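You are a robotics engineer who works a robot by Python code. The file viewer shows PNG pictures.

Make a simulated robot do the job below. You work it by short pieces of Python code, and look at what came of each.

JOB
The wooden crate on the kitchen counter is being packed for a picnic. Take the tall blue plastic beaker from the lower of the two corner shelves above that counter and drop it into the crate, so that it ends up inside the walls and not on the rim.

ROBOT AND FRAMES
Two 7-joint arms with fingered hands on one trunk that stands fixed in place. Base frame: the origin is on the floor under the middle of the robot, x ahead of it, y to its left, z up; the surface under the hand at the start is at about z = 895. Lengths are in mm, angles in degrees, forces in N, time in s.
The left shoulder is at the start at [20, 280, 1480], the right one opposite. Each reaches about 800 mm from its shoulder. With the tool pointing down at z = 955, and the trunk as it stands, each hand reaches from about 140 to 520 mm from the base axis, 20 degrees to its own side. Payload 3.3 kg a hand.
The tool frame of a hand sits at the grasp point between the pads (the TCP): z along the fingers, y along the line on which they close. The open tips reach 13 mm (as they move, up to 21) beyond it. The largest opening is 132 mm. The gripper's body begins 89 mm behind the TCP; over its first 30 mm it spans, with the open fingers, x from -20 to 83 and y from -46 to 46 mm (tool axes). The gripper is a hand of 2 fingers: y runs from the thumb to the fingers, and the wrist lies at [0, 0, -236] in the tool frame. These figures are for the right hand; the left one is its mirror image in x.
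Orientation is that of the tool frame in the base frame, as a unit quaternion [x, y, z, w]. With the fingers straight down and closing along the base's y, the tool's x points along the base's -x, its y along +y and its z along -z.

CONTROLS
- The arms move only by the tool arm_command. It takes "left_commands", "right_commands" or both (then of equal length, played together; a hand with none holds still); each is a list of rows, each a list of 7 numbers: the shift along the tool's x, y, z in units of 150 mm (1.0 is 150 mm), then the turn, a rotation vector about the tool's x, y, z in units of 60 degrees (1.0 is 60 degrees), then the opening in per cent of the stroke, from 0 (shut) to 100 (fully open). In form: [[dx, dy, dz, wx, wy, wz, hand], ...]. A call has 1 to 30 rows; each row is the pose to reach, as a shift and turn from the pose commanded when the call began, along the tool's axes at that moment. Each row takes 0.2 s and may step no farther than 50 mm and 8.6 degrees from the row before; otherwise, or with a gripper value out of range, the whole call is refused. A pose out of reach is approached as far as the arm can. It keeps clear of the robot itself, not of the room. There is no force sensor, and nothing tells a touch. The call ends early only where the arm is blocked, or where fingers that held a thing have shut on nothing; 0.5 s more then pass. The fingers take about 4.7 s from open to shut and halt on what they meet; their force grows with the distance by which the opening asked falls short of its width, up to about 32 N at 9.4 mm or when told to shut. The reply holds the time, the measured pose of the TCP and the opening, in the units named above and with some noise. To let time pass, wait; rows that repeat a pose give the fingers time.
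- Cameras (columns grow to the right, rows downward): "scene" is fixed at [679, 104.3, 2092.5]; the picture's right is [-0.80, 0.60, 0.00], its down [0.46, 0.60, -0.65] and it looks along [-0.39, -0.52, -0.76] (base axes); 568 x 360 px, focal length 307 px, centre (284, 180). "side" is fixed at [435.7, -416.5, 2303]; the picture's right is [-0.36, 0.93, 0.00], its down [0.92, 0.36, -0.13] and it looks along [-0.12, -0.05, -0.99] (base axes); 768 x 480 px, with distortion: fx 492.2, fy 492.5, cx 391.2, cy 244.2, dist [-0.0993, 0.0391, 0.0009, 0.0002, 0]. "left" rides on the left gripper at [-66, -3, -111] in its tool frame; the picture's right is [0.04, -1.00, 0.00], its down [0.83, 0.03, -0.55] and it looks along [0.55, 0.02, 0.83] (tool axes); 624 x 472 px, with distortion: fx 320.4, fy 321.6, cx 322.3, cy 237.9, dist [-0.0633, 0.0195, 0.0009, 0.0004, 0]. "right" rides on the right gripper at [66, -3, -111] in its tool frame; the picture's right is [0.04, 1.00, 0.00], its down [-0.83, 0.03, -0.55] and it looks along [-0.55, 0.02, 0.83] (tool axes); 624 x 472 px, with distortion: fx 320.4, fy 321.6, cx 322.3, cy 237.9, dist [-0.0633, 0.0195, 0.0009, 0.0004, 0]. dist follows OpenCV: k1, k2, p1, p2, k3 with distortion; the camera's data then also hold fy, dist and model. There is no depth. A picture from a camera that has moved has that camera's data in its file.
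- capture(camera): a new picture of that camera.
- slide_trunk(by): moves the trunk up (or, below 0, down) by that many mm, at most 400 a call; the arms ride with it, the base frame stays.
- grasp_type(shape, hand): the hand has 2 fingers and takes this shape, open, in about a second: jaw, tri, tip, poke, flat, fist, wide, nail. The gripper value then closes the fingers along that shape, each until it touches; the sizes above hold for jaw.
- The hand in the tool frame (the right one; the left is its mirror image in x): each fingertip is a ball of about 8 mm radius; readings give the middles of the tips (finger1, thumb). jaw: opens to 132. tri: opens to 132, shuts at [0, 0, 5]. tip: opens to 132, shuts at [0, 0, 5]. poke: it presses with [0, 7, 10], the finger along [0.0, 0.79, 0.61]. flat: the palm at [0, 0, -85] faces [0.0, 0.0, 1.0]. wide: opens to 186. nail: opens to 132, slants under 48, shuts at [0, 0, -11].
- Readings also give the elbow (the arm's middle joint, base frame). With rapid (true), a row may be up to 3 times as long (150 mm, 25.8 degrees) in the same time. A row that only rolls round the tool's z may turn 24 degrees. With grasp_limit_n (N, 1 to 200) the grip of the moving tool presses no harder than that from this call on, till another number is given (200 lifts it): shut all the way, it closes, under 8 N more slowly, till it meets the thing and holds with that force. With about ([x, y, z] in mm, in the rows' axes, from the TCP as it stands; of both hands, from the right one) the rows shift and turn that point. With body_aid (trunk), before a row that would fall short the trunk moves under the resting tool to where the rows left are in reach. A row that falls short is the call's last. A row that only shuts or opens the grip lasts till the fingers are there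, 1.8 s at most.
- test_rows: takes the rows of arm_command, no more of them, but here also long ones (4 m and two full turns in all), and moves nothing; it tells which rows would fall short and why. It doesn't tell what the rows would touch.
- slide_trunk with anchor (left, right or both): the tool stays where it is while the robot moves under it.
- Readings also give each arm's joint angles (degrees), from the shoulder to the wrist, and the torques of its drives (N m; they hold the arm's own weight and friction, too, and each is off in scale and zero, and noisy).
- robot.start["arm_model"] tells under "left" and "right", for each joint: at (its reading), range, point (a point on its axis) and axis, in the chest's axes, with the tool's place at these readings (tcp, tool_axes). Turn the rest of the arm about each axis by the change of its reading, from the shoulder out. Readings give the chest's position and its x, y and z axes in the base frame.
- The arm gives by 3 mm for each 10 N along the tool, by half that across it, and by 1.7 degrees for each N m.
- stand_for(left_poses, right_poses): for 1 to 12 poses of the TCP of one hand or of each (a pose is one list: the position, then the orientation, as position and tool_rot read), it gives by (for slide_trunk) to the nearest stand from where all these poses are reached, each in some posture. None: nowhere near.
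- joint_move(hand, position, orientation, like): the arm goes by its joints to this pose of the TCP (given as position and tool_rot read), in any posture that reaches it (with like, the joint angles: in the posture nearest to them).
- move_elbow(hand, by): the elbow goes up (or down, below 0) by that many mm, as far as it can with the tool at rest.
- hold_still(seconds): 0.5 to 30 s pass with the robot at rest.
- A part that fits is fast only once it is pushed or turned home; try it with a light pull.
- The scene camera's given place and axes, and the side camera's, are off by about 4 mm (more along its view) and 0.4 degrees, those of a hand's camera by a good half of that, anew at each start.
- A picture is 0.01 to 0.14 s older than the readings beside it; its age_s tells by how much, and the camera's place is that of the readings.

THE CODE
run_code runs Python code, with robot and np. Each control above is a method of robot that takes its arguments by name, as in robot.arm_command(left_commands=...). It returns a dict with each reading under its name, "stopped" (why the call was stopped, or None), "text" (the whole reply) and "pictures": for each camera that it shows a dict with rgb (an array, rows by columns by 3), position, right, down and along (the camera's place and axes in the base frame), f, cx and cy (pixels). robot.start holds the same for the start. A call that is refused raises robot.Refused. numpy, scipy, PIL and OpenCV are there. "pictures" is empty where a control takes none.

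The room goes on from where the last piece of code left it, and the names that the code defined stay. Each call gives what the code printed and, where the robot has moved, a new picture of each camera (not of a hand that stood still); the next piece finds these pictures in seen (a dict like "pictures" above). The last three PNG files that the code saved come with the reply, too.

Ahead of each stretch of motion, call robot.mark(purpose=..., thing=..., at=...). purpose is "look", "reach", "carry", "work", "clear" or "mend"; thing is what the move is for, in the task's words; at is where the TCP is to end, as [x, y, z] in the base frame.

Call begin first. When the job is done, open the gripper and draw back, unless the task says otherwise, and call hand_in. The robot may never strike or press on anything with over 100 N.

Request:
begin()

```text
The code runs in /workdir/runs/start0.
clock: 0.0
left_position: [282.2, -18.2, 1536.0]
left_tool_rot: [0.001, 1.0, 0.002, -0.001]
left_finger_gap: 131.8
left_shape: jaw
left_fingertips: [[-0.1, 73.8, 5.3], [-0.2, -74.8, 4.0]]
left_joint angles: [165.0, -14.3, -136.7, 68.7, 20.5, 90.6, -24.3]
left_joint torques: [7.26, 7.65, -0.11, -4.51, -0.02, -0.05, 0.04]
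left_elbow: [113.7, 187.8, 1744.9]
right_position: [294.7, -376.9, 1535.2]
right_tool_rot: [-0.001, 1.0, 0.001, -0.001]
right_finger_gap: 131.8
right_shape: jaw
right_fingertips: [[-0.2, 73.8, 5.4], [0.2, -73.8, 5.1]]
right_joint angles: [169.9, -4.1, 134.6, 87.3, 81.1, 79.8, 126.4]
right_joint torques: [6.94, -2.62, -1.36, -3.49, -0.03, -0.04, -0.04]
right_elbow: [93.4, -280.5, 1766.0]
trunk travel left (down, up): [-761.0, 0.0]
chest position: [3.6, -1.5, 1479.0]
chest axes: [[1.0, 0.0, -0.0018], [0.0, 1.0, 0.0014], [0.0018, -0.0014, 1.0]]
at 0 s; pictures: scene, right, left, side
```

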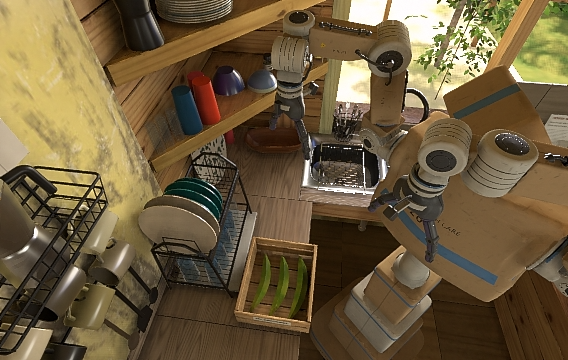

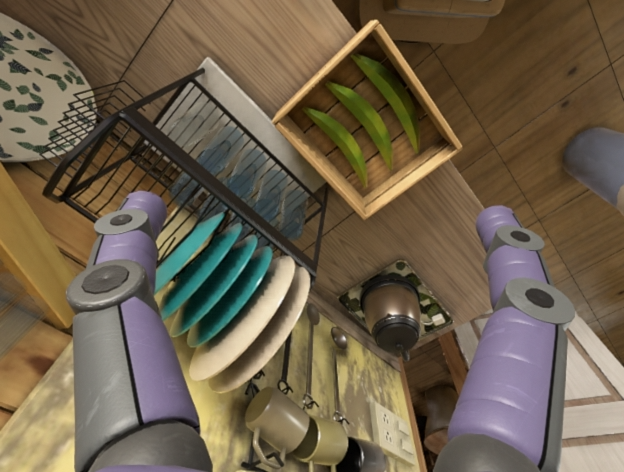

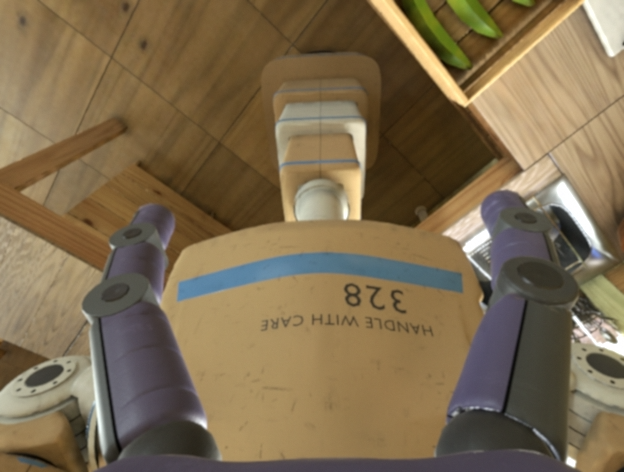

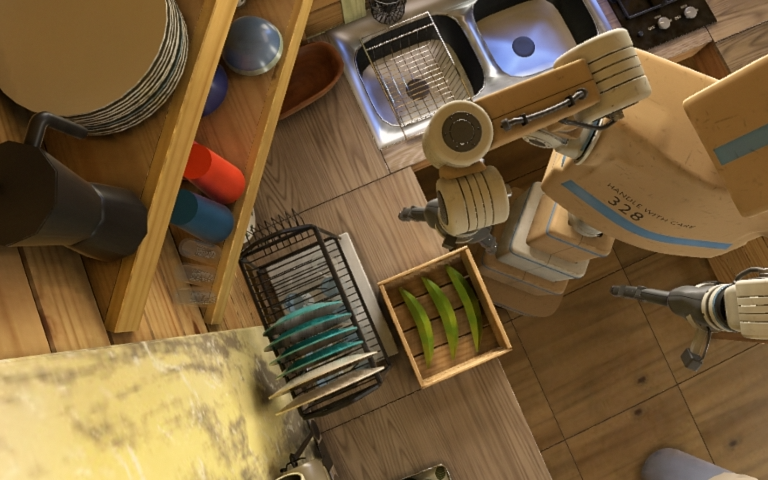

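```python
import numpy as np, cv2, json
from PIL import Image
S=robot.start
for k,v in S.items():
    if k not in('pictures','text'): print(k,v)
for c,p in S['pictures'].items():
    print(c,{k:v for k,v in p.items() if k!='rgb'})
def crop(p,box,s,name):
    im=Image.fromarray(p['rgb'].astype(np.uint8)).crop(box)
    im=im.resize((im.width*s,im.height*s),Image.BICUBIC); im.save(name)
P0=S['pictures']
crop(P0['scene'],(130,30,330,190),6,'a.png')
crop(P0['side'],(130,110,330,350),5,'b.png')
crop(P0['scene'],(0,0,568,360),2,'c.png')
```

```text
stopped None
clock 0.0
left_position [282.2, -18.2, 1536.0]
left_tool_rot [0.001, 1.0, 0.002, -0.001]
left_finger_gap 131.8
left_shape jaw
left_fingertips [[-0.1, 73.8, 5.3], [-0.2, -74.8, 4.0]]
left_joint angles [165.0, -14.3, -136.7, 68.7, 20.5, 90.6, -24.3]
left_joint torques [7.26, 7.65, -0.11, -4.51, -0.02, -0.05, 0.04]
left_elbow [113.7, 187.8, 1744.9]
right_position [294.7, -376.9, 1535.2]
right_tool_rot [-0.001, 1.0, 0.001, -0.001]
right_finger_gap 131.8
right_shape jaw
right_fingertips [[-0.2, 73.8, 5.4], [0.2, -73.8, 5.1]]
right_joint angles [169.9, -4.1, 134.6, 87.3, 81.1, 79.8, 126.4]
right_joint torques [6.94, -2.62, -1.36, -3.49, -0.03, -0.04, -0.04]
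right_elbow [93.4, -280.5, 1766.0]
trunk travel left (down, up) [-761.0, 0.0]
chest position [3.6, -1.5, 1479.0]
chest axes [[1.0, 0.0, -0.0018], [0.0, 1.0, 0.0014], [0.0018, -0.0014, 1.0]]
arm_model {'left': {'at': [164.99, -14.35, -136.65, 68.72, 20.47, 90.63, -24.32], 'range': [[-66.0, 170.0], [-23.0, 147.0], [-147.0, 147.0], [2.0, 144.0], [-84.0, 84.0], [-115.0, 115.0], [-172.0, 172.0]], 'point': [[16.5, 216.3, 0.6], [16.5, 282.3, 0.5], [38.3, 260.8, 82.4], [107.6, 191.7, 263.4], [246.9, 51.5, 294.4], [276.0, -12.9, 295.4], [276.2, -13.0, 240.4]], 'axis': [[0.0, -1.0, 0.0014], [-0.9665, 0.0004, 0.2567], [-0.2487, 0.2465, -0.9367], [0.7097, 0.7045, -0.003], [0.0075, -0.0119, -0.9999], [0.9112, 0.4119, 0.002], [-0.003, 0.0018, 1.0]], 'slides': [False, False, False, False, False, False, False], 'tcp': [276.8, -13.4, 59.1], 'tool_axes': [[-1.0, 0.0001, -0.003], [0.0001, 1.0, -0.0018], [0.003, -0.0018, -1.0]]}, 'right': {'at': [169.91, -4.1, 134.64, 87.3, 81.11, 79.85, 126.36], 'range': [[-66.0, 170.0], [-23.0, 147.0], [-147.0, 147.0], [2.0, 144.0], [-84.0, 84.0], [-115.0, 115.0], [-172.0, 172.0]], 'point': [[16.5, -212.0, 1.3], [16.5, -278.1, 1.3], [31.6, -271.7, 87.2], [86.6, -277.0, 285.4], [230.8, -413.7, 308.5], [286.9, -372.4, 296.1], [287.1, -372.5, 241.1]], 'axis': [[0.0, -1.0, 0.0014], [0.9849, -0.0003, -0.1729], [0.1724, 0.0729, 0.9823], [0.6921, 0.7007, -0.1735], [0.1392, 0.1063, 0.9845], [-0.5927, 0.8054, -0.0031], [0.0028, -0.0018, -1.0]], 'slides': [False, False, False, False, False, False, False], 'tcp': [287.6, -372.8, 59.8], 'tool_axes': [[-1.0, 0.0001, -0.0028], [0.0001, 1.0, -0.0018], [0.0028, -0.0018, -1.0]]}}
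scene {'position': array([ 679. ,  104.3, 2092.5]), 'right': array([-0.7967,  0.6044,  0.    ]), 'down': array([ 0.4589,  0.6048, -0.6509]), 'along': array([-0.3934, -0.5185, -0.7592]), 'f': 307.1, 'cx': 284.0, 'cy': 180.0, 'age_s': 0.074}
right {'position': array([ 228.7, -381. , 1648.4]), 'right': array([-0.0417,  0.9992,  0.0012]), 'down': array([0.8326, 0.0341, 0.5529]), 'along': array([ 0.5523,  0.024 , -0.8333]), 'f': 320.4, 'cx': 322.3, 'cy': 237.9, 'fy': 321.6, 'dist': array([-0.0633,  0.0195,  0.0009,  0.0004,  0.    ]), 'model': 'radial', 'age_s': 0.07}
left {'position': array([ 350. ,  -21.7, 1646.7]), 'right': array([-0.0408, -0.9992, -0.001 ]), 'down': array([-0.8317,  0.0334,  0.5542]), 'along': array([-0.5537,  0.0234, -0.8324]), 'f': 320.4, 'cx': 322.3, 'cy': 237.9, 'fy': 321.6, 'dist': array([-0.0633,  0.0195,  0.0009,  0.0004,  0.    ]), 'model': 'radial', 'age_s': 0.104}
side {'position': array([ 435.7, -416.5, 2303. ]), 'right': array([-0.3619,  0.9322,  0.    ]), 'down': array([ 0.9246,  0.3589, -0.1279]), 'along': array([-0.1192, -0.0463, -0.9918]), 'f': 492.2, 'cx': 391.2, 'cy': 244.2, 'fy': 492.5, 'dist': array([-0.0993,  0.0391,  0.0009,  0.0002,  0.    ]), 'model': 'radial', 'age_s': 0.101}
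at 0 s; pictures: a.png, b.png, c.png
```

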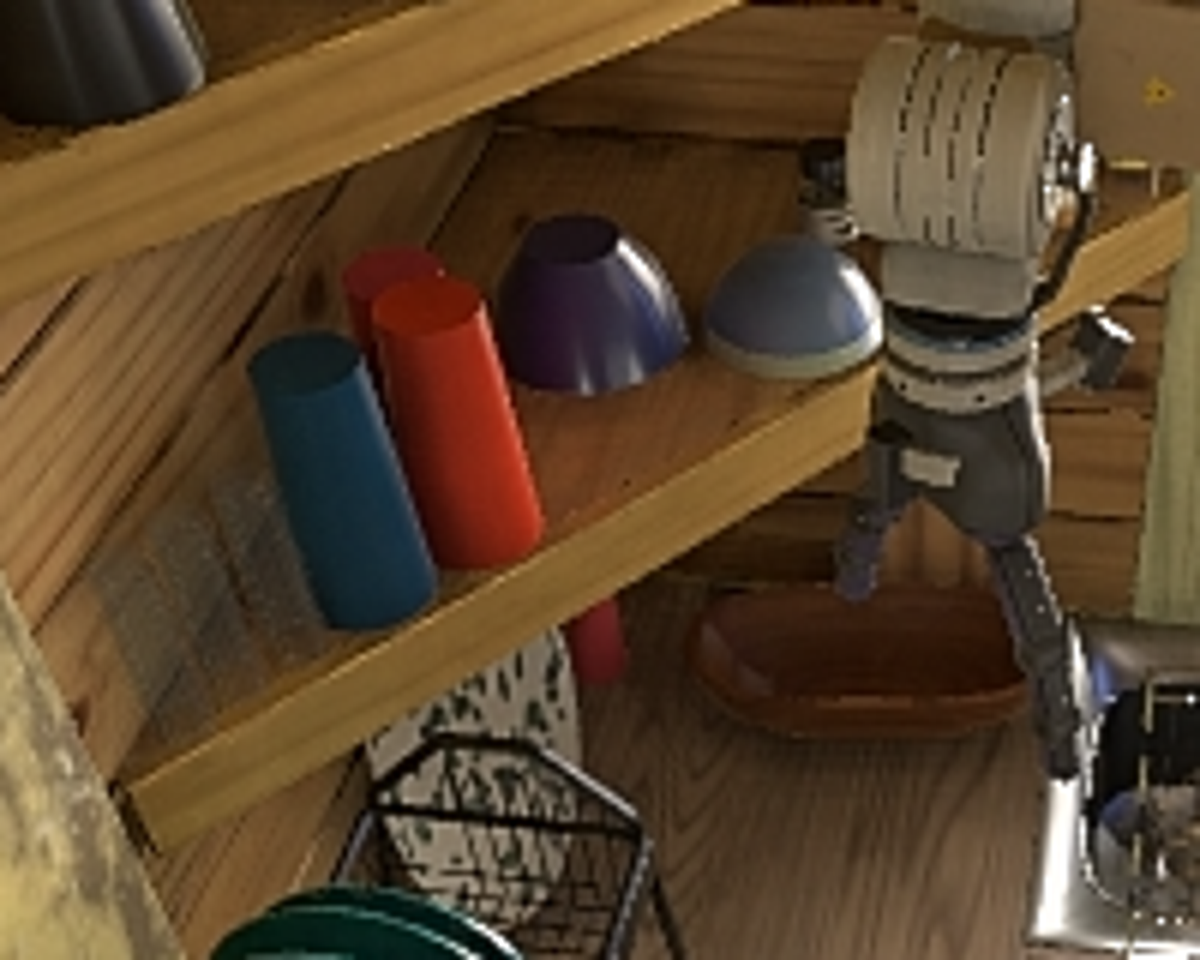

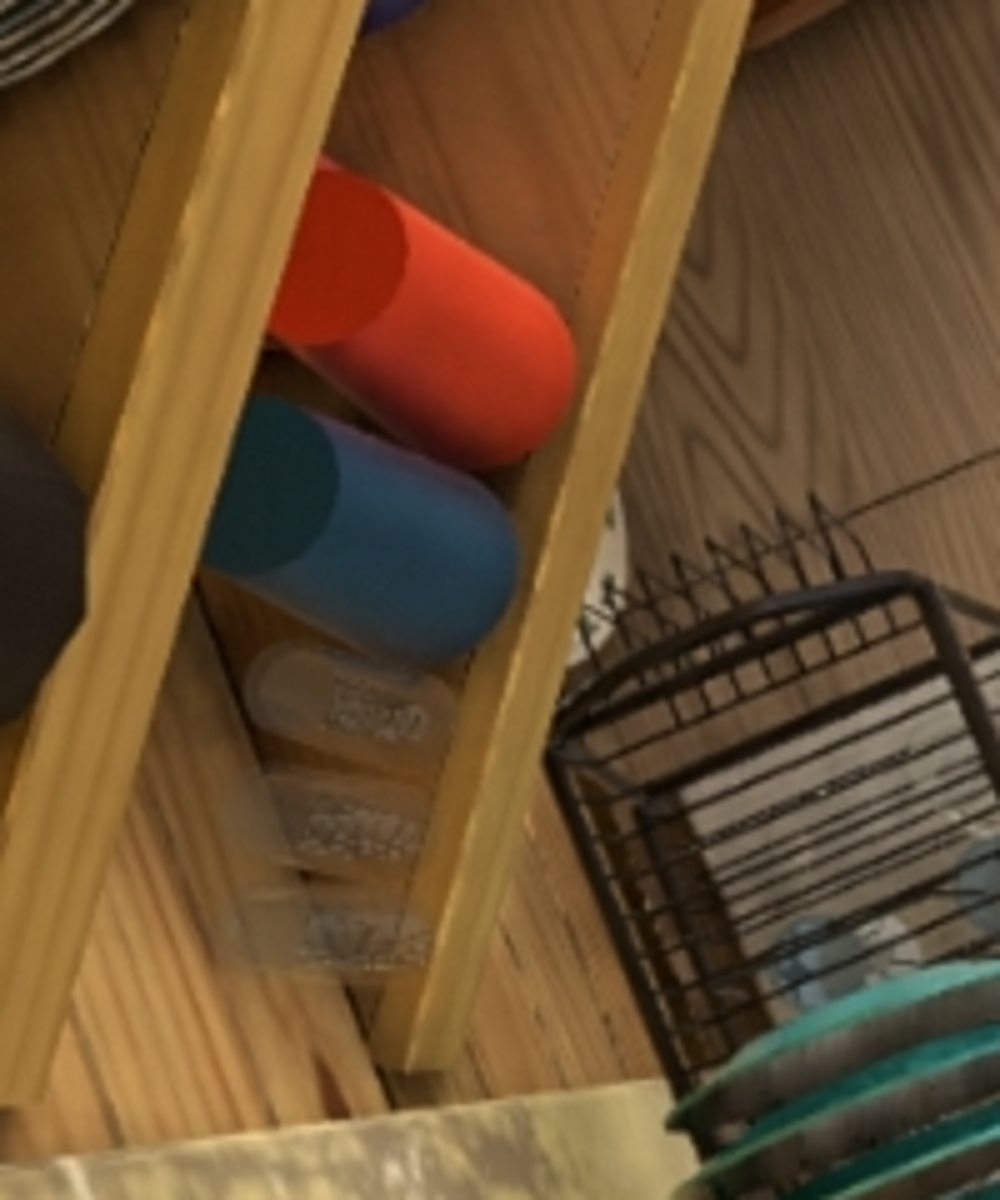

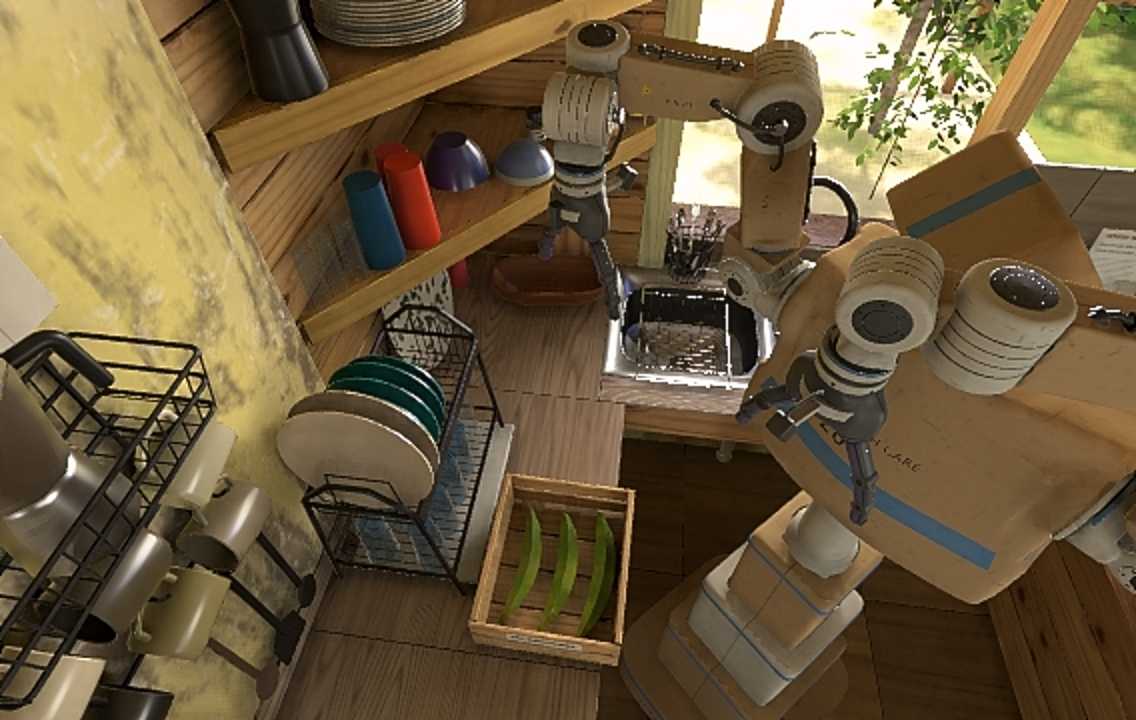

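```python
from scipy.spatial.transform import Rotation as Rot
from scipy.optimize import least_squares
np.set_printoptions(precision=1,suppress=True,linewidth=160)
def K(p): return np.array([[p['f'],0,p['cx']],[0,p.get('fy',p['f']),p['cy']],[0,0,1.]])
def D(p): return np.array(p.get('dist',np.zeros(5)),float)
def RM(p): return np.array([p['right'],p['down'],p['along']],float)
def ray(p,uv):
    n=cv2.undistortPoints(np.array([[uv]],float),K(p),D(p))[0,0]
    d=RM(p).T@np.array([n[0],n[1],1]); return np.array(p['position'],float),d/np.linalg.norm(d)
def proj(p,X):
    X=np.atleast_2d(np.array(X,float)); c=(X-p['position'])@RM(p).T
    uv,_=cv2.projectPoints(c,np.zeros(3),np.zeros(3),K(p),D(p)); return uv[:,0,:]
def tri(*obs):
    A=np.zeros((3,3));b=np.zeros(3);rs=[]
    for p,uv in obs:
        o,d=ray(p,uv);M=np.eye(3)-np.outer(d,d);A+=M;b+=M@o;rs.append((o,M))
    X=np.linalg.solve(A,b); return X,np.array([np.linalg.norm(M@(X-o)) for o,M in rs])
def onz(p,uv,z):
    o,d=ray(p,uv); return o+d*(z-o[2])/d[2]
sc,sd,rc=P0['scene'],P0['side'],P0['right']
a=lambda x,y:(130+x/6-.5,30+y/6-.5)
b=lambda x,y:(130+x/5-.5,110+y/5-.5)
print('blue top',tri((sc,a(305,362)),(sd,b(252,485))))
print('red top',tri((sc,a(428,306)),(sd,b(322,258))))
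print('lower lip end top',tri((sc,a(135,797)),(sd,b(410,1068))))
print('lower lip end bot',tri((sc,a(160,852)),(sd,b(455,1068))))
print('upper lip end top',tri((sc,(107,65.5)),(sd,(114,332))))
print('upper lip end bot',tri((sc,(115,86)),(sd,(137,331))))
# crate
for n,s1,s2,s3 in [('A',(252.5,237.5),(378,284),(273,120)),('B',(317,245),(467,246),(375,20)),('C',(308.5,332),(512,349),(463,147)),('D',(235,313),(422,389),(364,218))]:
    print(n,tri((sc,s1),(sd,s2),(rc,s3)),tri((sd,s2),(rc,s3)))
# averaged pictures
def avg(cam,n=8):
    ims=[]
    for i in range(n):
        r=robot.capture(camera=cam); p=r['pictures'][cam]; ims.append(p['rgb'].astype(float))
    p=dict(p); p['rgb']=np.mean(ims,0); return p
sc=avg('scene');sd=avg('side')
crop(sc,(220,220,330,345),8,'a.png')
crop(sd,(360,230,530,400),6,'b.png')
crop(rc,(260,0,480,230),5,'c.png')
```

```text
blue top (array([ 413.1, -803.9, 1517.7]), array([4.3, 4.3]))
red top (array([ 333.6, -813.8, 1518. ]), array([3.9, 3.9]))
lower lip end top (array([ 595.5, -733. , 1347.1]), array([4., 4.]))
lower lip end bot (array([ 595.9, -729.8, 1304.5]), array([4.4, 4.4]))
upper lip end top (array([ 595.3, -730.4, 1696.1]), array([3.5, 3.5]))
upper lip end bot (array([ 597.6, -730.1, 1639.2]), array([4.9, 4.9]))
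A (array([ 391.6, -474.7,  989.9]), array([7.4, 3.1, 4.6])) (array([ 389.7, -472.9,  981.2]), array([0.7, 0.7]))
B (array([ 211.4, -290. , 1000.8]), array([3.4, 3.4, 2.1])) (array([ 208.7, -287.4,  988. ]), array([2., 2.]))
C (array([430.6, -71.1, 968.1]), array([9.6, 8.7, 5.3])) (array([421.9, -80.6, 998.8]), array([1.1, 1.1]))
D (array([ 605.1, -266.5,  991.9]), array([3.4, 1.9, 1.5])) (array([ 603.9, -265.4,  991.2]), array([0.3, 0.3]))
at 0 s; pictures: a.png, b.png, c.png
```

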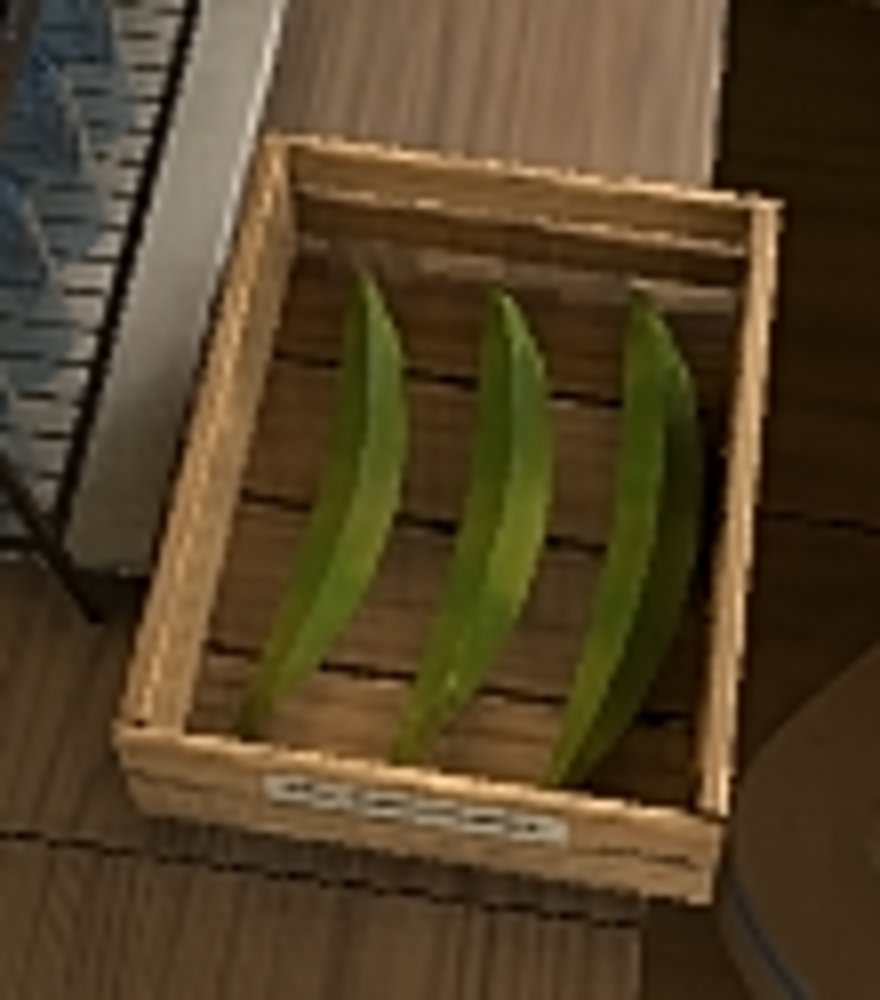

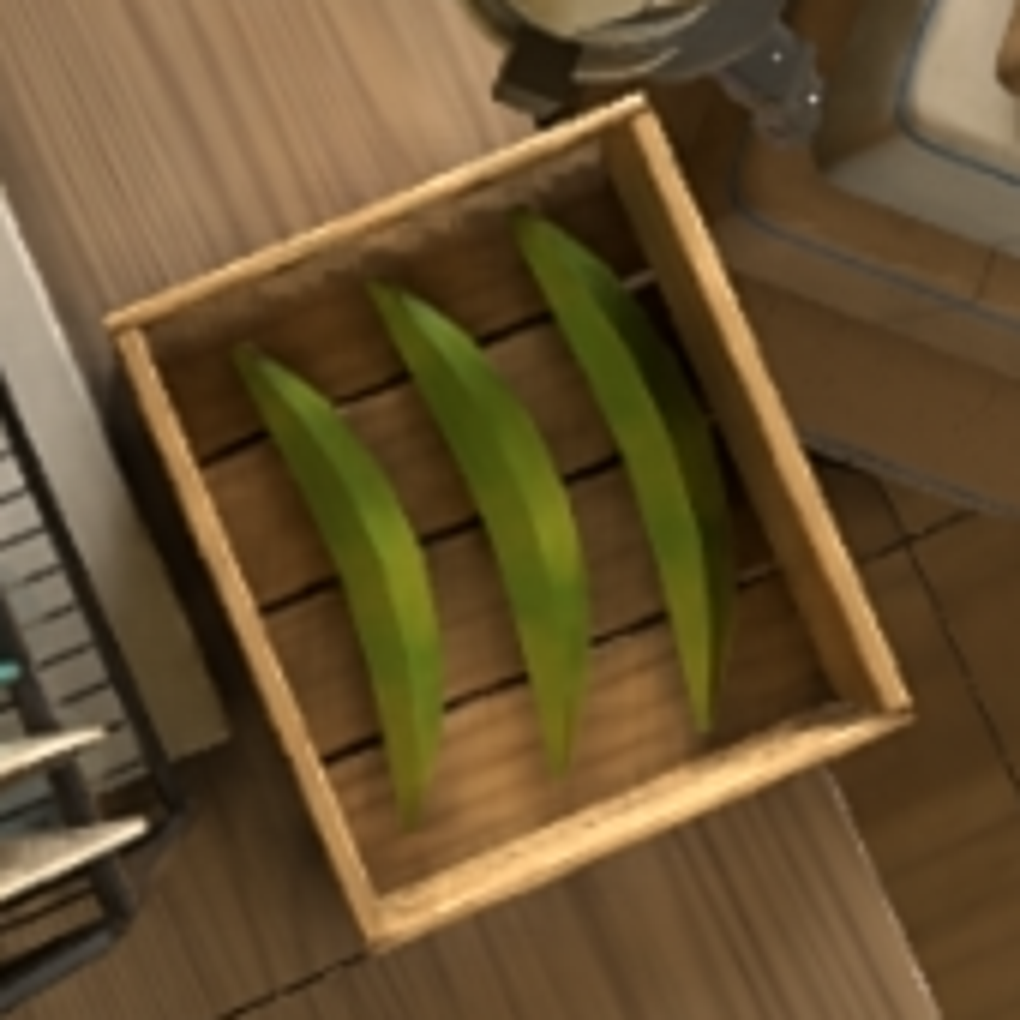

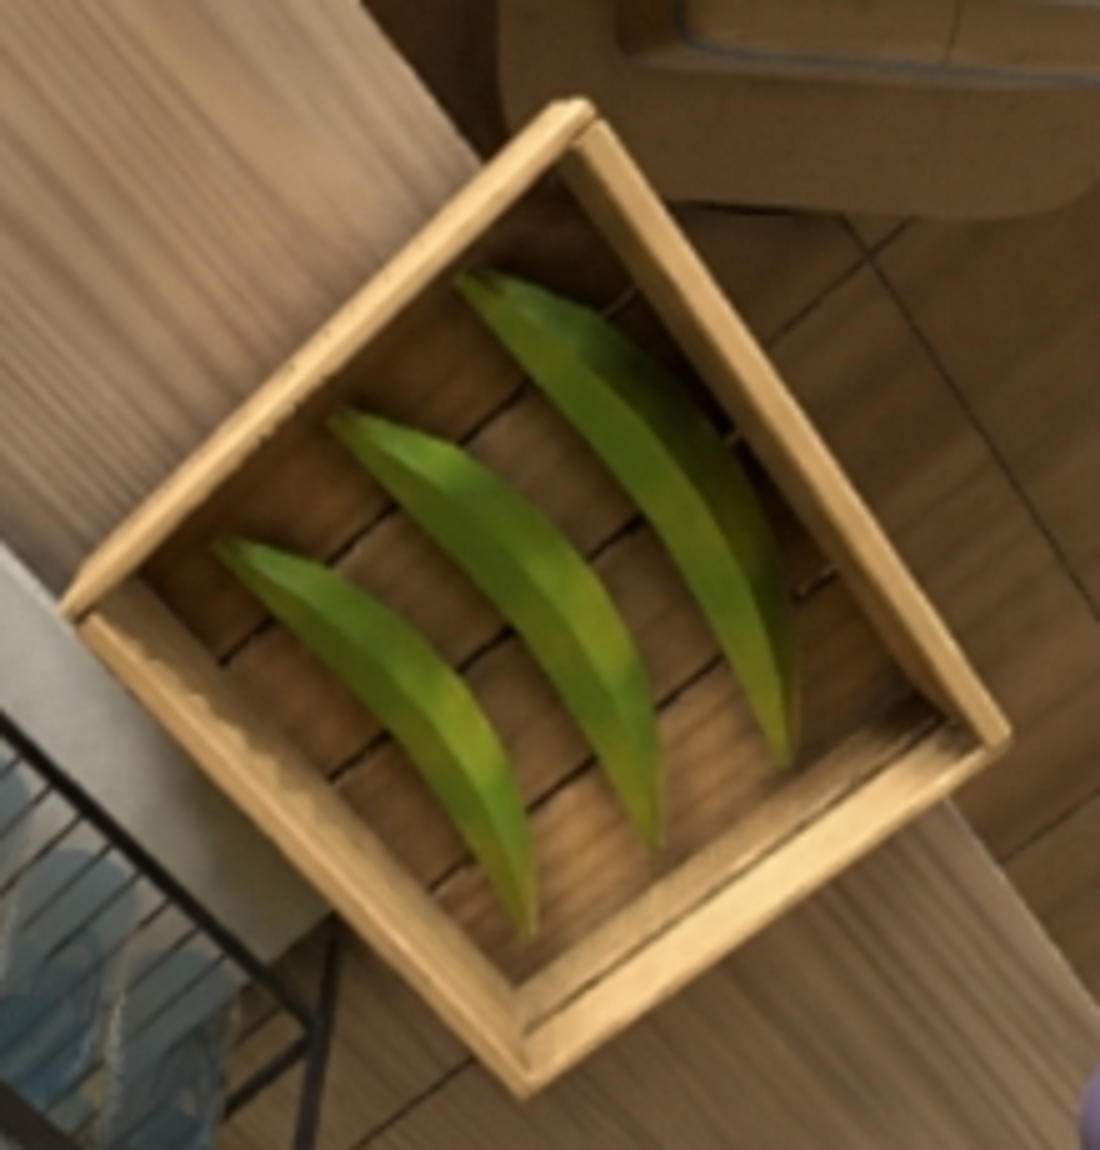

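```python
rc=avg('right');lc=avg('left')
def crop(p,box,s,name,gain=1,gam=1,draw=None):
    rgb=np.clip(255*(p['rgb']*gain/255.)**gam,0,255).astype(np.uint8)
    im=Image.fromarray(rgb).crop(box)
    im=np.array(im.resize((im.width*s,im.height*s),Image.BICUBIC))
    for X,col in (draw or []):
        uv=(proj(p,X)+.5-np.array(box[:2]))*s
        if len(uv)==1: cv2.circle(im,tuple(np.round(uv[0]).astype(int).tolist()),3,col,1)
        else: cv2.polylines(im,[np.round(uv).astype(np.int32)],False,col,1,cv2.LINE_AA)
    Image.fromarray(im).save(name)
crop(sc,(135,60,235,180),10,'a.png',gam=.7)
crop(sd,(160,130,260,240),10,'b.png',gam=.7)
crop(sd,(160,220,260,340),10,'c.png',gam=.7)
```

```text
at 0 s; pictures: a.png, b.png, c.png
```

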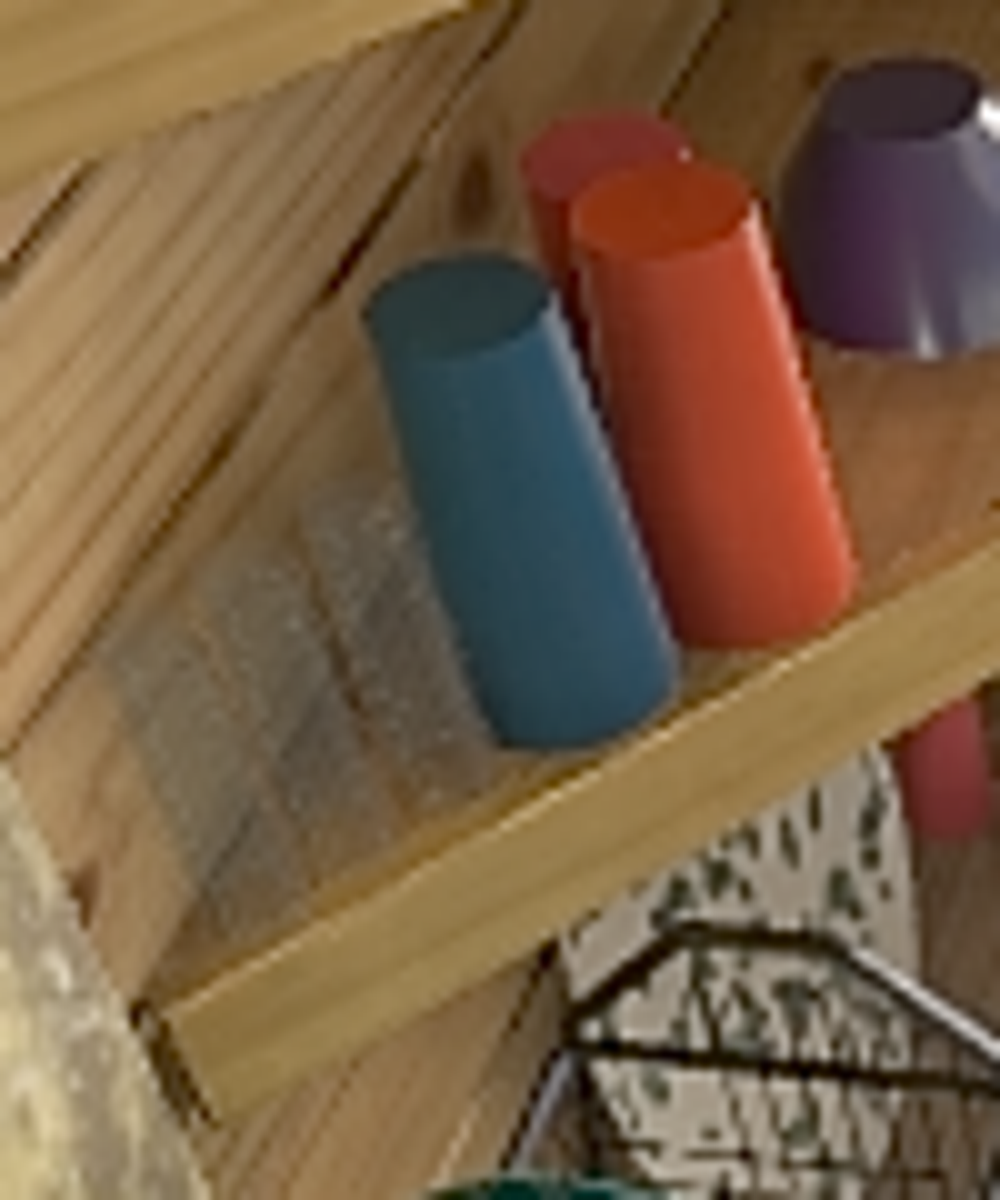

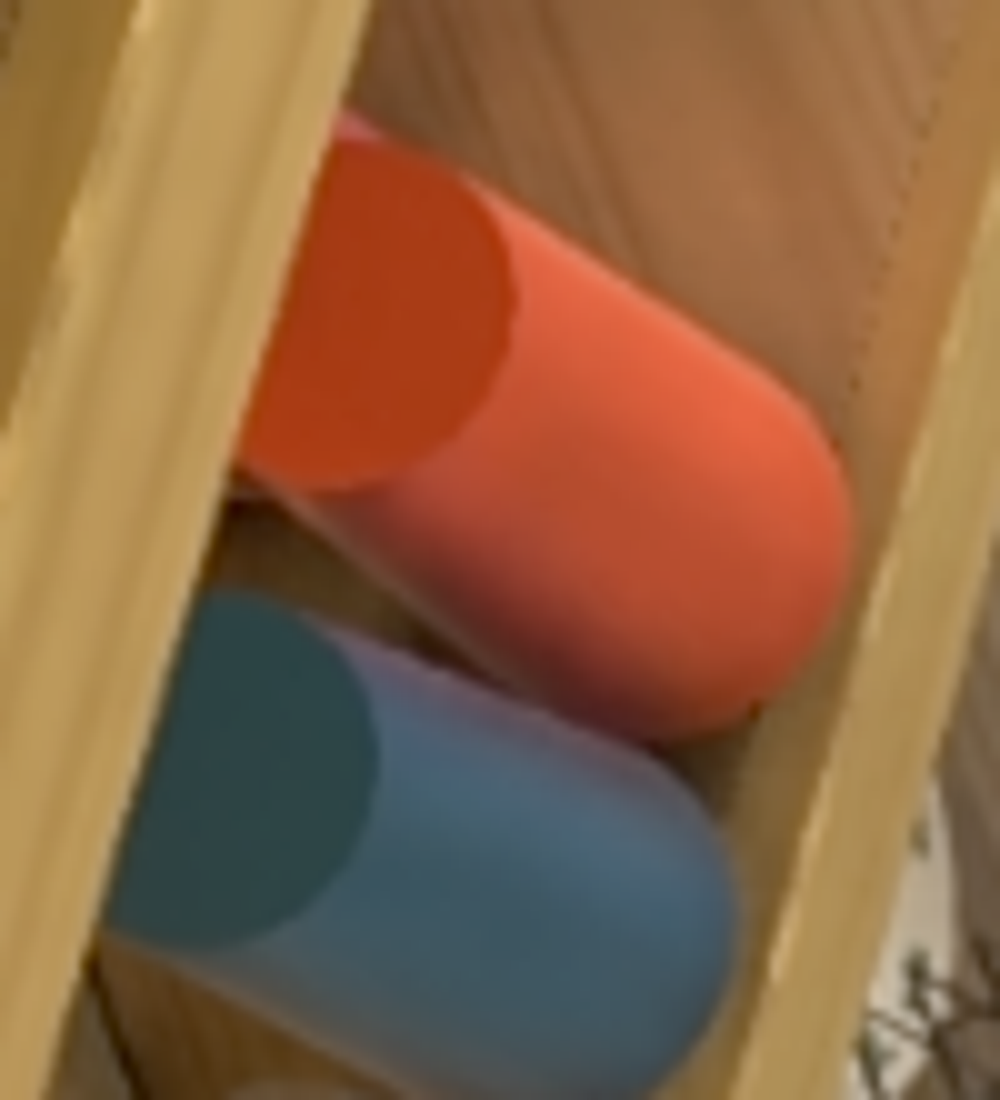

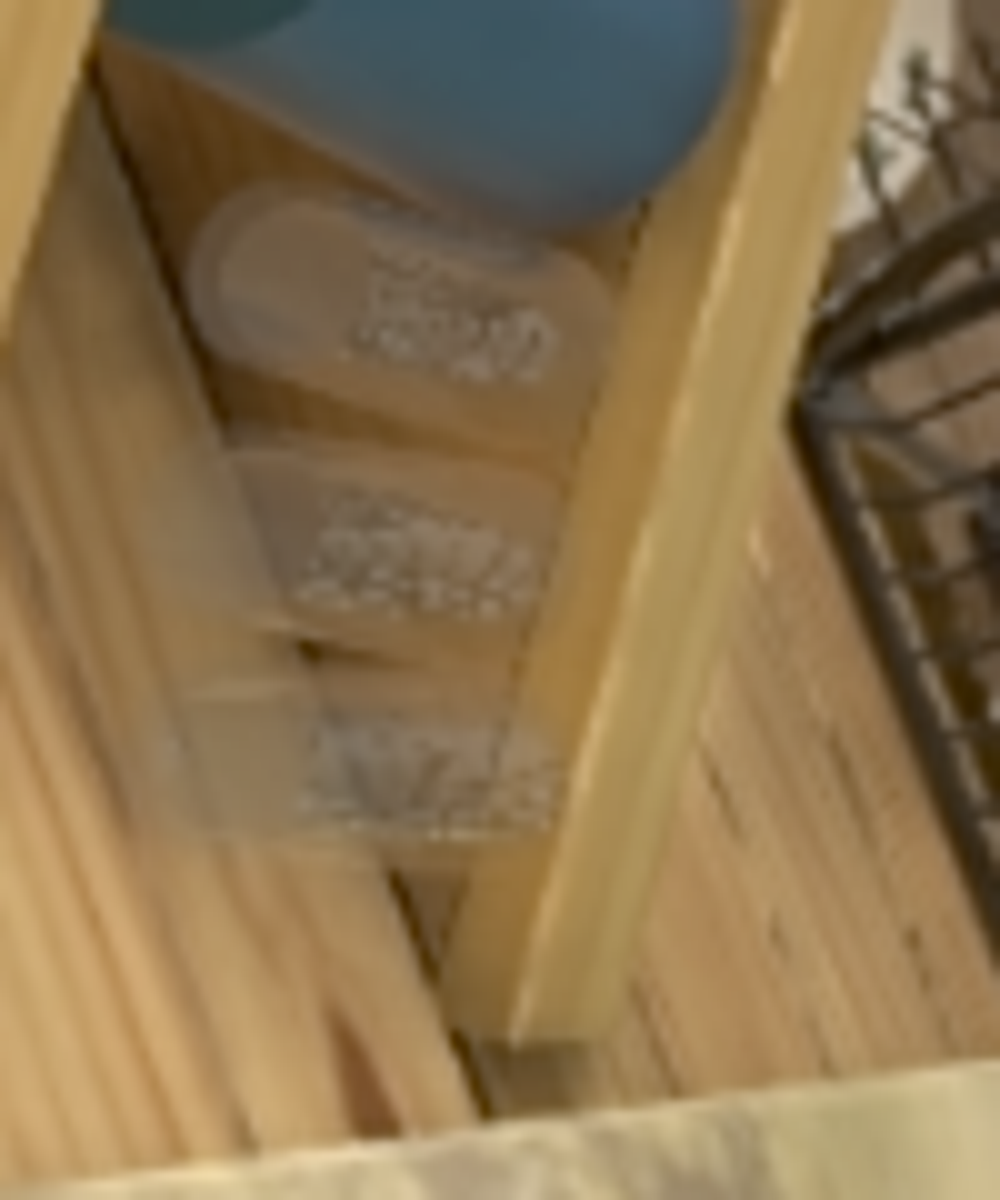

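```python
def cv(x0,y0,s): return lambda pts:[(x0+x/s-.5,y0+y/s-.5) for x,y in pts]
A1=cv(220,220,8);B1=cv(360,230,6);C1=cv(260,0,5);A2=cv(135,60,10);B2=cv(160,130,10);B3=cv(160,220,10)
names=['A','B','C','D','b1n','b2n','b3n','b1f','b2f','b3f']
o_sc=A1([(267,135),(783,201),(727,820),(114,727),(363,266),(500,288),(640,290)])+[None]*3
o_sd=B1([(104,320),(642,92),(916,716),(374,950),(238,345),(370,282),(520,210),(408,830),(560,776),(704,735)])
o_rc=C1([(58,608),(583,97),(1014,742),(526,1100),(215,541),(330,412),(457,275),(527,940),(655,852),(787,768)])
obs={n:{'sc':a_,'sd':b_,'rc':c_} for n,a_,b_,c_ in zip(names,o_sc,o_sd,o_rc)}
obs['lipT']={'sc':A2([(172,1025)])[0],'sd':B3([(513,1043)])[0]}
obs['lipB']={'sc':A2([(222,1125)])[0],'sd':B3([(605,1042)])[0]}
obs['lipTb']={'sc':A2([(158,1000)])[0],'sd':B3([(440,990)])[0]} if False else {}
obs={k:{c:u for c,u in v.items() if u is not None} for k,v in obs.items() if v}
circ={ # name: (cam, which, pts)
'blue':[('sc','t',A2([(364,318),(390,277),(465,254),(530,268),(551,298),(520,338),(450,359),(390,350)])),
        ('sc','b',A2([(505,743),(560,750),(620,735),(665,705),(679,675)])),
        ('sd','t',B2([(230,590),(300,610),(355,670),(380,760),(355,850),(290,920),(200,950),(130,938)])),
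        ('sd','b',B2([(660,765),(715,825),(740,910),(722,1010),(670,1080)])+B3([(600,220),(540,233)]))],
'red':[('sc','t',A2([(571,220),(600,180),(670,161),(730,172),(753,200),(720,240),(655,261),(595,252)])),
        ('sc','b',A2([(690,643),(740,650),(800,637),(845,605),(857,575)])),
        ('sd','t',B2([(370,140),(440,158),(495,210),(519,300),(495,385),(430,455),(330,490),(260,472)])),
        ('sd','b',B2([(790,390),(835,450),(853,530),(830,620),(770,695),(690,738)]))]}
cams={'sc':sc,'sd':sd,'rc':rc}
def adj(p,d):
    q=dict(p);R=Rot.from_rotvec(np.radians(d[3:])).as_matrix()
    q['position']=p['position']+d[:3]
    for k in('right','down','along'): q[k]=R@p[k]
    return q
on=list(obs)
X0=np.concatenate([np.zeros(18)]+[tri(*[(cams[c],u) for c,u in obs[n].items()])[0] for n in on]+[[413,-804,333,-814,1518,1347,30,36]])
def unpack(x): return {c:adj(cams[c],x[6*i:6*i+6]) for i,c in enumerate(cams)}
def res(x):
    cs=unpack(x);r=[]
    for i,s in enumerate((1,1,.6)): r+=list(x[6*i:6*i+3]/(3*s))+list(x[6*i+3:6*i+6]/(.3*s))
    for j,n in enumerate(on):
        for c,u in obs[n].items(): r+=list((proj(cs[c],x[18+3*j:21+3*j])[0]-u)/.5)
    bx,by,rx,ry,zt,zb,rt,rb=x[-8:]
    for n,ctr in(('blue',(bx,by)),('red',(rx,ry))):
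        for c,w,pts in circ[n]:
            for u in pts:
                P=onz(cs[c],u,zt if w=='t' else zb); r.append((np.linalg.norm(P[:2]-ctr)-(rt if w=='t' else rb))/(1.5 if c=='sc' else .8))
    return np.array(r)
sol=least_squares(res,X0); x=sol.x; cs=unpack(x)
sig=np.sqrt(np.diag(np.linalg.inv(sol.jac.T@sol.jac)))
print(np.round(x[:18],2).tolist(),np.sqrt(np.mean(sol.fun**2)))
PT={n:x[18+3*j:21+3*j] for j,n in enumerate(on)}
for n in PT: print(n,PT[n])
print(x[-8:],sig[-8:])
SC,SD,RC=cs['sc'],cs['sd'],cs['rc']; camadj=x[:18].copy()
zb=x[-3]
print('fascia front top',[onz(SD,u,PT['lipT'][2]) for u in B3([(513,1043),(770,80)])+B2([(990,240)])])
print('fascia front top sc',[onz(SC,u,PT['lipT'][2]) for u in A2([(172,1025),(640,735),(995,540)])])
print('fascia back top',[onz(SD,u,PT['lipT'][2]) for u in B3([(445,980),(640,220)])+B2([(920,160)])])
print('wall line',[onz(SD,u,zb) for u in B3([(435,980),(95,80)])])
for g1,g2 in [((362,500),(283,275)),((255,570),(235,520)),((155,645),(215,750))]:
    print('glass top',tri((SC,A2([g1])[0]),(SD,B3([g2])[0])))
print('glass bottom',onz(SD,B3([(510,350)])[0],zb))
```

```text
[-1.97, 1.45, -0.87, 0.15, -0.07, -0.12, 1.01, -0.3, 0.4, -0.04, -0.06, 0.22, 0.34, -0.41, 0.17, -0.03, -0.06, -0.14] 0.4700735545711824
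A [ 390.9 -477.5  989.1]
B [ 208.8 -289.4  993.6]
C [ 423.2  -83.6 1003.7]
D [ 603.  -268.2 1002.9]
b1n [ 376.5 -418.1  922. ]
b2n [ 324.8 -370.5  909.1]
b3n [ 269.8 -320.6  921.4]
b1f [ 554.7 -264.5  930.6]
b2f [ 506.8 -208.6  931. ]
b3f [ 465.5 -151.7  924.3]
lipT [ 597.  -733.5 1344.7]
lipB [ 597.3 -731.5 1296.3]
[ 412.3 -807.2  331.8 -818.1 1510.7 1352.2   30.7   41. ] [2.4 3.6 2.5 3.7 4.6 5.3 0.3 0.6]
fascia front top [array([ 597.3, -733.5, 1344.7]), array([ 404.1, -761.9, 1344.7]), array([ 248.3, -781.9, 1344.7])]
fascia front top sc [array([ 596.5, -733. , 1344.7]), array([ 403.2, -771.1, 1344.7]), array([ 239.1, -791.4, 1344.7])]
fascia back top [array([ 591.2, -751.1, 1344.7]), array([ 439.5, -775.1, 1344.7]), array([ 237.9, -802.4, 1344.7])]
wall line [array([ 590.7, -750.3, 1352.2]), array([ 454.4, -887.7, 1352.2])]
glass top (array([ 470. , -781.5, 1473.5]), array([1., 1.]))
glass top (array([ 511.8, -773.4, 1469.7]), array([1.3, 1.3]))
glass top (array([ 550.4, -762.6, 1465. ]), array([0.7, 0.7]))
glass bottom [ 472.6 -786.2 1352.2]
at 0 s; pictures: none, as the robot has not moved
```

```python
AM=S['arm_model']['right']
q_at=np.array(AM['at']);JP=np.array(AM['point']);JA=np.array(AM['axis']);JA/=np.linalg.norm(JA,axis=1)[:,None];RNG=np.array(AM['range'])
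CH=np.array(S['chest position']);CR=np.array(S['chest axes']).T
def fk(q,full=False):
    R=np.eye(3);t=np.zeros(3);pts=[]
    for i in range(7):
        pts.append(CH+CR@(R@JP[i]+t))
        Ri=Rot.from_rotvec(JA[i]*np.radians(q[i]-q_at[i])).as_matrix()
        t=t+R@(JP[i]-Ri@JP[i]);R=R@Ri
    p=CH+CR@(R@np.array(AM['tcp'])+t);Rt=CR@R@np.array(AM['tool_axes']).T
    return (p,Rt,np.array(pts)) if full else (p,Rt)
print(fk(S['right_joint angles'],True))
def ik(p,R,q0,w=0.01):
    def f(q):
        pp,RR=fk(q);return np.r_[pp-p,300*Rot.from_matrix(RR@R.T).as_rotvec(),w*(q-q0)]
    s=least_squares(f,np.clip(q0,RNG[:,0]+.01,RNG[:,1]-.01),bounds=(RNG[:,0],RNG[:,1]));return s.x,np.linalg.norm(s.fun[:6])
def gR(a,pitch=0,up=1):
    a,pt=np.radians([a,pitch]);h=np.array([-np.sin(a),-np.cos(a),0])
    z=h*np.cos(pt)-np.array([0,0,1])*np.sin(pt);x=up*(h*np.sin(pt)+np.array([0,0,1])*np.cos(pt))
    return np.array([x,np.cross(z,x),z]).T
def rows_for(p0,R0,poses):
    return [list(map(float,np.r_[R0.T@(p-p0)/150,np.degrees(Rot.from_matrix(R0.T@R).as_rotvec())/60,g])) for p,R,g in poses]
p0=np.array(S['right_position']);R0=Rot.from_quat(S['right_tool_rot']).as_matrix()
BL=np.array([412.3,-807.2,1491.])
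rng=np.random.default_rng(0)
for up in(1,-1):
  for a_ in(10,15,20,25):
    R=gR(a_,0,up);p=BL-R[:,2]*12
    sols=[ik(p,R,rng.uniform(RNG[:,0],RNG[:,1]),1e-3) for _ in range(8)]
    sols.sort(key=lambda s:s[1])
    print(up,a_);[print('    ',s[0],round(s[1],1),fk(s[0],True)[2][3]) for s in sols[:4]]
    r=robot.test_rows(right_commands=rows_for(p0,R0,[(p-R[:,2]*130,R,60),(p,R,60)]));print(r['text'])
```

```text
(array([ 291.4, -374.5, 1537.7]), array([[-1.,  0.,  0.],
       [ 0.,  1., -0.],
       [-0., -0., -1.]]), array([[  20.1, -213.5, 1480. ],
       [  20.1, -279.6, 1479.9],
       [  35.4, -273.3, 1565.8],
       [  90.7, -278.9, 1763.8],
       [ 234.9, -415.7, 1786.5],
       [ 291. , -374.5, 1774. ],
       [ 291.1, -374.5, 1719. ]]))
1 10
     [ 95.    6.5 101.1  56.  -15.   36.7 -13.3] 0.0 [ 305.7 -340.  1499.5]
     [ 98.2   8.5 112.3  53.2 -29.3  34.6 -25.2] 0.0 [ 302.8 -348.6 1509.9]
     [101.2  19.5 147.   33.  -63.7  19.6 -60.4] 0.0 [ 288.9 -391.3 1509.2]
     [  98.6   53.7  -90.2   45.   -49.2  -91.8 -139.1] 0.0 [ 213.  -497.6 1509. ]
every row is in reach
right fingertips at the last pose, as now bent (base frame): [[338.0, -786.0, 1494.0], [484.0, -812.0, 1494.0]]
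1 15
     [  95.    51.2  -89.4   40.   -26.1  -94.1 -159.2] 0.0 [ 223.7 -488.9 1498.2]
     [ 88.8  52.1 -91.8  41.5  21.5 -94.8 160.7] 0.0 [ 221.4 -491.8 1475. ]
     [ 90.6  53.4 -91.3  44.1   8.2 -95.8 172. ] 0.0 [ 216.6 -496.4 1481.6]
     [ 84.7  46.3 -87.5  30.5  42.  -88.9 141.8] 0.0 [ 240.9 -470.5 1460.8]
every row is in reach
right fingertips at the last pose, as now bent (base frame): [[340.0, -780.0, 1494.0], [483.0, -819.0, 1494.0]]
1 20
     [91.6 21.7 86.9 20.6  6.5 67.5  4.5] 0.0 [ 279.9 -413.7 1489.1]
     [ 89.1  35.5 -87.8   8.2  14.  -82.4 166.4] 0.0 [ 273.5 -425.8 1477. ]
     [91.5 21.5 87.6 21.   4.9 67.4  3.1] 0.0 [ 280.4 -412.9 1488.2]
     [91.7 21.8 86.8 20.5  6.9 67.6  4.9] 0.0 [ 279.8 -414.  1489.3]
every row is in reach
right fingertips at the last pose, as now bent (base frame): [[343.0, -774.0, 1494.0], [482.0, -825.0, 1494.0]]
1 25
     [91.2 25.8 89.5 11.6 -0.  75.8 -1.1] 15.2 [ 269.7 -432.1 1485.5]
     [91.2 25.8 89.5 11.6 -0.  75.8 -1.1] 15.2 [ 269.7 -432.1 1485.5]
     [ 90.1  37.  -89.7  11.6   7.7 -87.7 172. ] 15.7 [ 269.8 -432.  1480.7]
     [  92.9   36.9  -91.7   11.6  -10.2  -87.7 -172. ] 16.0 [ 269.6 -431.9 1491.7]
right hand would fall short: row 1, 2 (row 1: the arm is stretched; short by 90.0 mm and 27.0 degrees; no clear posture reaches the last pose from here; it does with the tool turned by [0.0, 0.0, 15.0] degrees about the base axes; with body_aid the robot looks for a place from which the rows are in reach)
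right fingertips at the last pose, as now bent (base frame): [[346.0, -769.0, 1494.0], [480.0, -831.0, 1494.0]]
-1 10
     [100.5  11.6 123.4  48.6 -42.3  31.2 143.2] 0.0 [ 298.7 -361.2 1516. ]
     [ 93.4   5.9  96.1  56.7  -8.4  37.1 172. ] 0.0 [ 306.4 -337.8 1494. ]
     [  95.2   26.4   32.6    2.    69.3   31.3 -107.8] 0.0 [ 270.7 -422.9 1527.1]
     [ 92.8  59.9 -88.4  56.1 -13.9 -96.4   9.8] 0.0 [ 190.6 -517.2 1489.1]
right hand would fall short: row 1, 2 (row 1: the arm would meet the robot's body; short by 276.0 mm and 107.0 degrees; another posture of the arm reaches the last pose; with body_aid the robot looks for a place from which the rows are in reach)
right fingertips at the last pose, as now bent (base frame): [[484.0, -812.0, 1494.0], [338.0, -786.0, 1494.0]]
-1 15
     [ 90.9  53.5 -91.   44.4   5.5 -95.9  -5.8] 0.0 [ 216.1 -496.8 1482.7]
     [ 97.7  47.3 -92.3  32.5 -39.8 -90.2  33.5] 0.0 [ 236.5 -474.4 1508.3]
     [  92.8   22.4   61.3   17.6   50.2   52.7 -135.1] 0.0 [ 278.8 -413.6 1506.5]
     [ 92.1  11.   94.8  44.2  -8.2  49.5 172. ] 0.0 [ 300.4 -363.1 1488.2]
right hand would fall short: row 1, 2 (row 1: the arm would meet the robot's body; short by 284.0 mm and 110.0 degrees; another posture of the arm reaches the last pose; with body_aid the robot looks for a place from which the rows are in reach)
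right fingertips at the last pose, as now bent (base frame): [[483.0, -819.0, 1494.0], [340.0, -780.0, 1494.0]]
-1 20
     [ 93.6  39.3 -92.2  16.  -13.6 -86.6  10.9] 0.0 [ 263.  -442.  1494.4]
     [ 90.7  21.9  92.7  20.3  -7.8  67.6 172. ] 0.0 [ 279.7 -414.4 1481.9]
     [ 89.   38.9 -88.7  15.1  14.1 -86.1 -13.6] 0.0 [ 264.6 -440.2 1476.5]
     [ 88.9  36.6 -87.9  10.5  15.  -83.6 -14.5] 0.0 [ 270.7 -430.5 1476.2]
right hand would fall short: row 1, 2 (row 1: the arm would meet the robot's body; short by 292.0 mm and 113.0 degrees; another posture of the arm reaches the last pose; with body_aid the robot looks for a place from which the rows are in reach)
right fingertips at the last pose, as now bent (base frame): [[482.0, -825.0, 1494.0], [343.0, -774.0, 1494.0]]
-1 25
     [ 90.3  25.8  91.8  11.6  -7.7  75.7 172. ] 15.6 [ 269.8 -432.  1480.8]
     [ 90.3  25.8  91.8  11.6  -7.7  75.7 172. ] 15.6 [ 269.8 -432.  1480.8]
     [ 90.3  25.8  91.8  11.6  -7.7  75.7 172. ] 15.6 [ 269.8 -432.  1480.8]
     [ 90.3  25.8  91.8  11.6  -7.7  75.7 172. ] 15.6 [ 269.8 -432.  1480.8]
right hand would fall short: row 1, 2 (row 1: the arm would meet the robot's body; short by 299.0 mm and 115.0 degrees; no clear posture reaches the last pose from here; it does with the tool turned by [0.0, 0.0, 15.0] degrees about the base axes; with body_aid the robot looks for a place from which the rows are in reach)
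right fingertips at the last pose, as now bent (base frame): [[480.0, -831.0, 1494.0], [346.0, -769.0, 1494.0]]
at 0 s; pictures: scene, side
```

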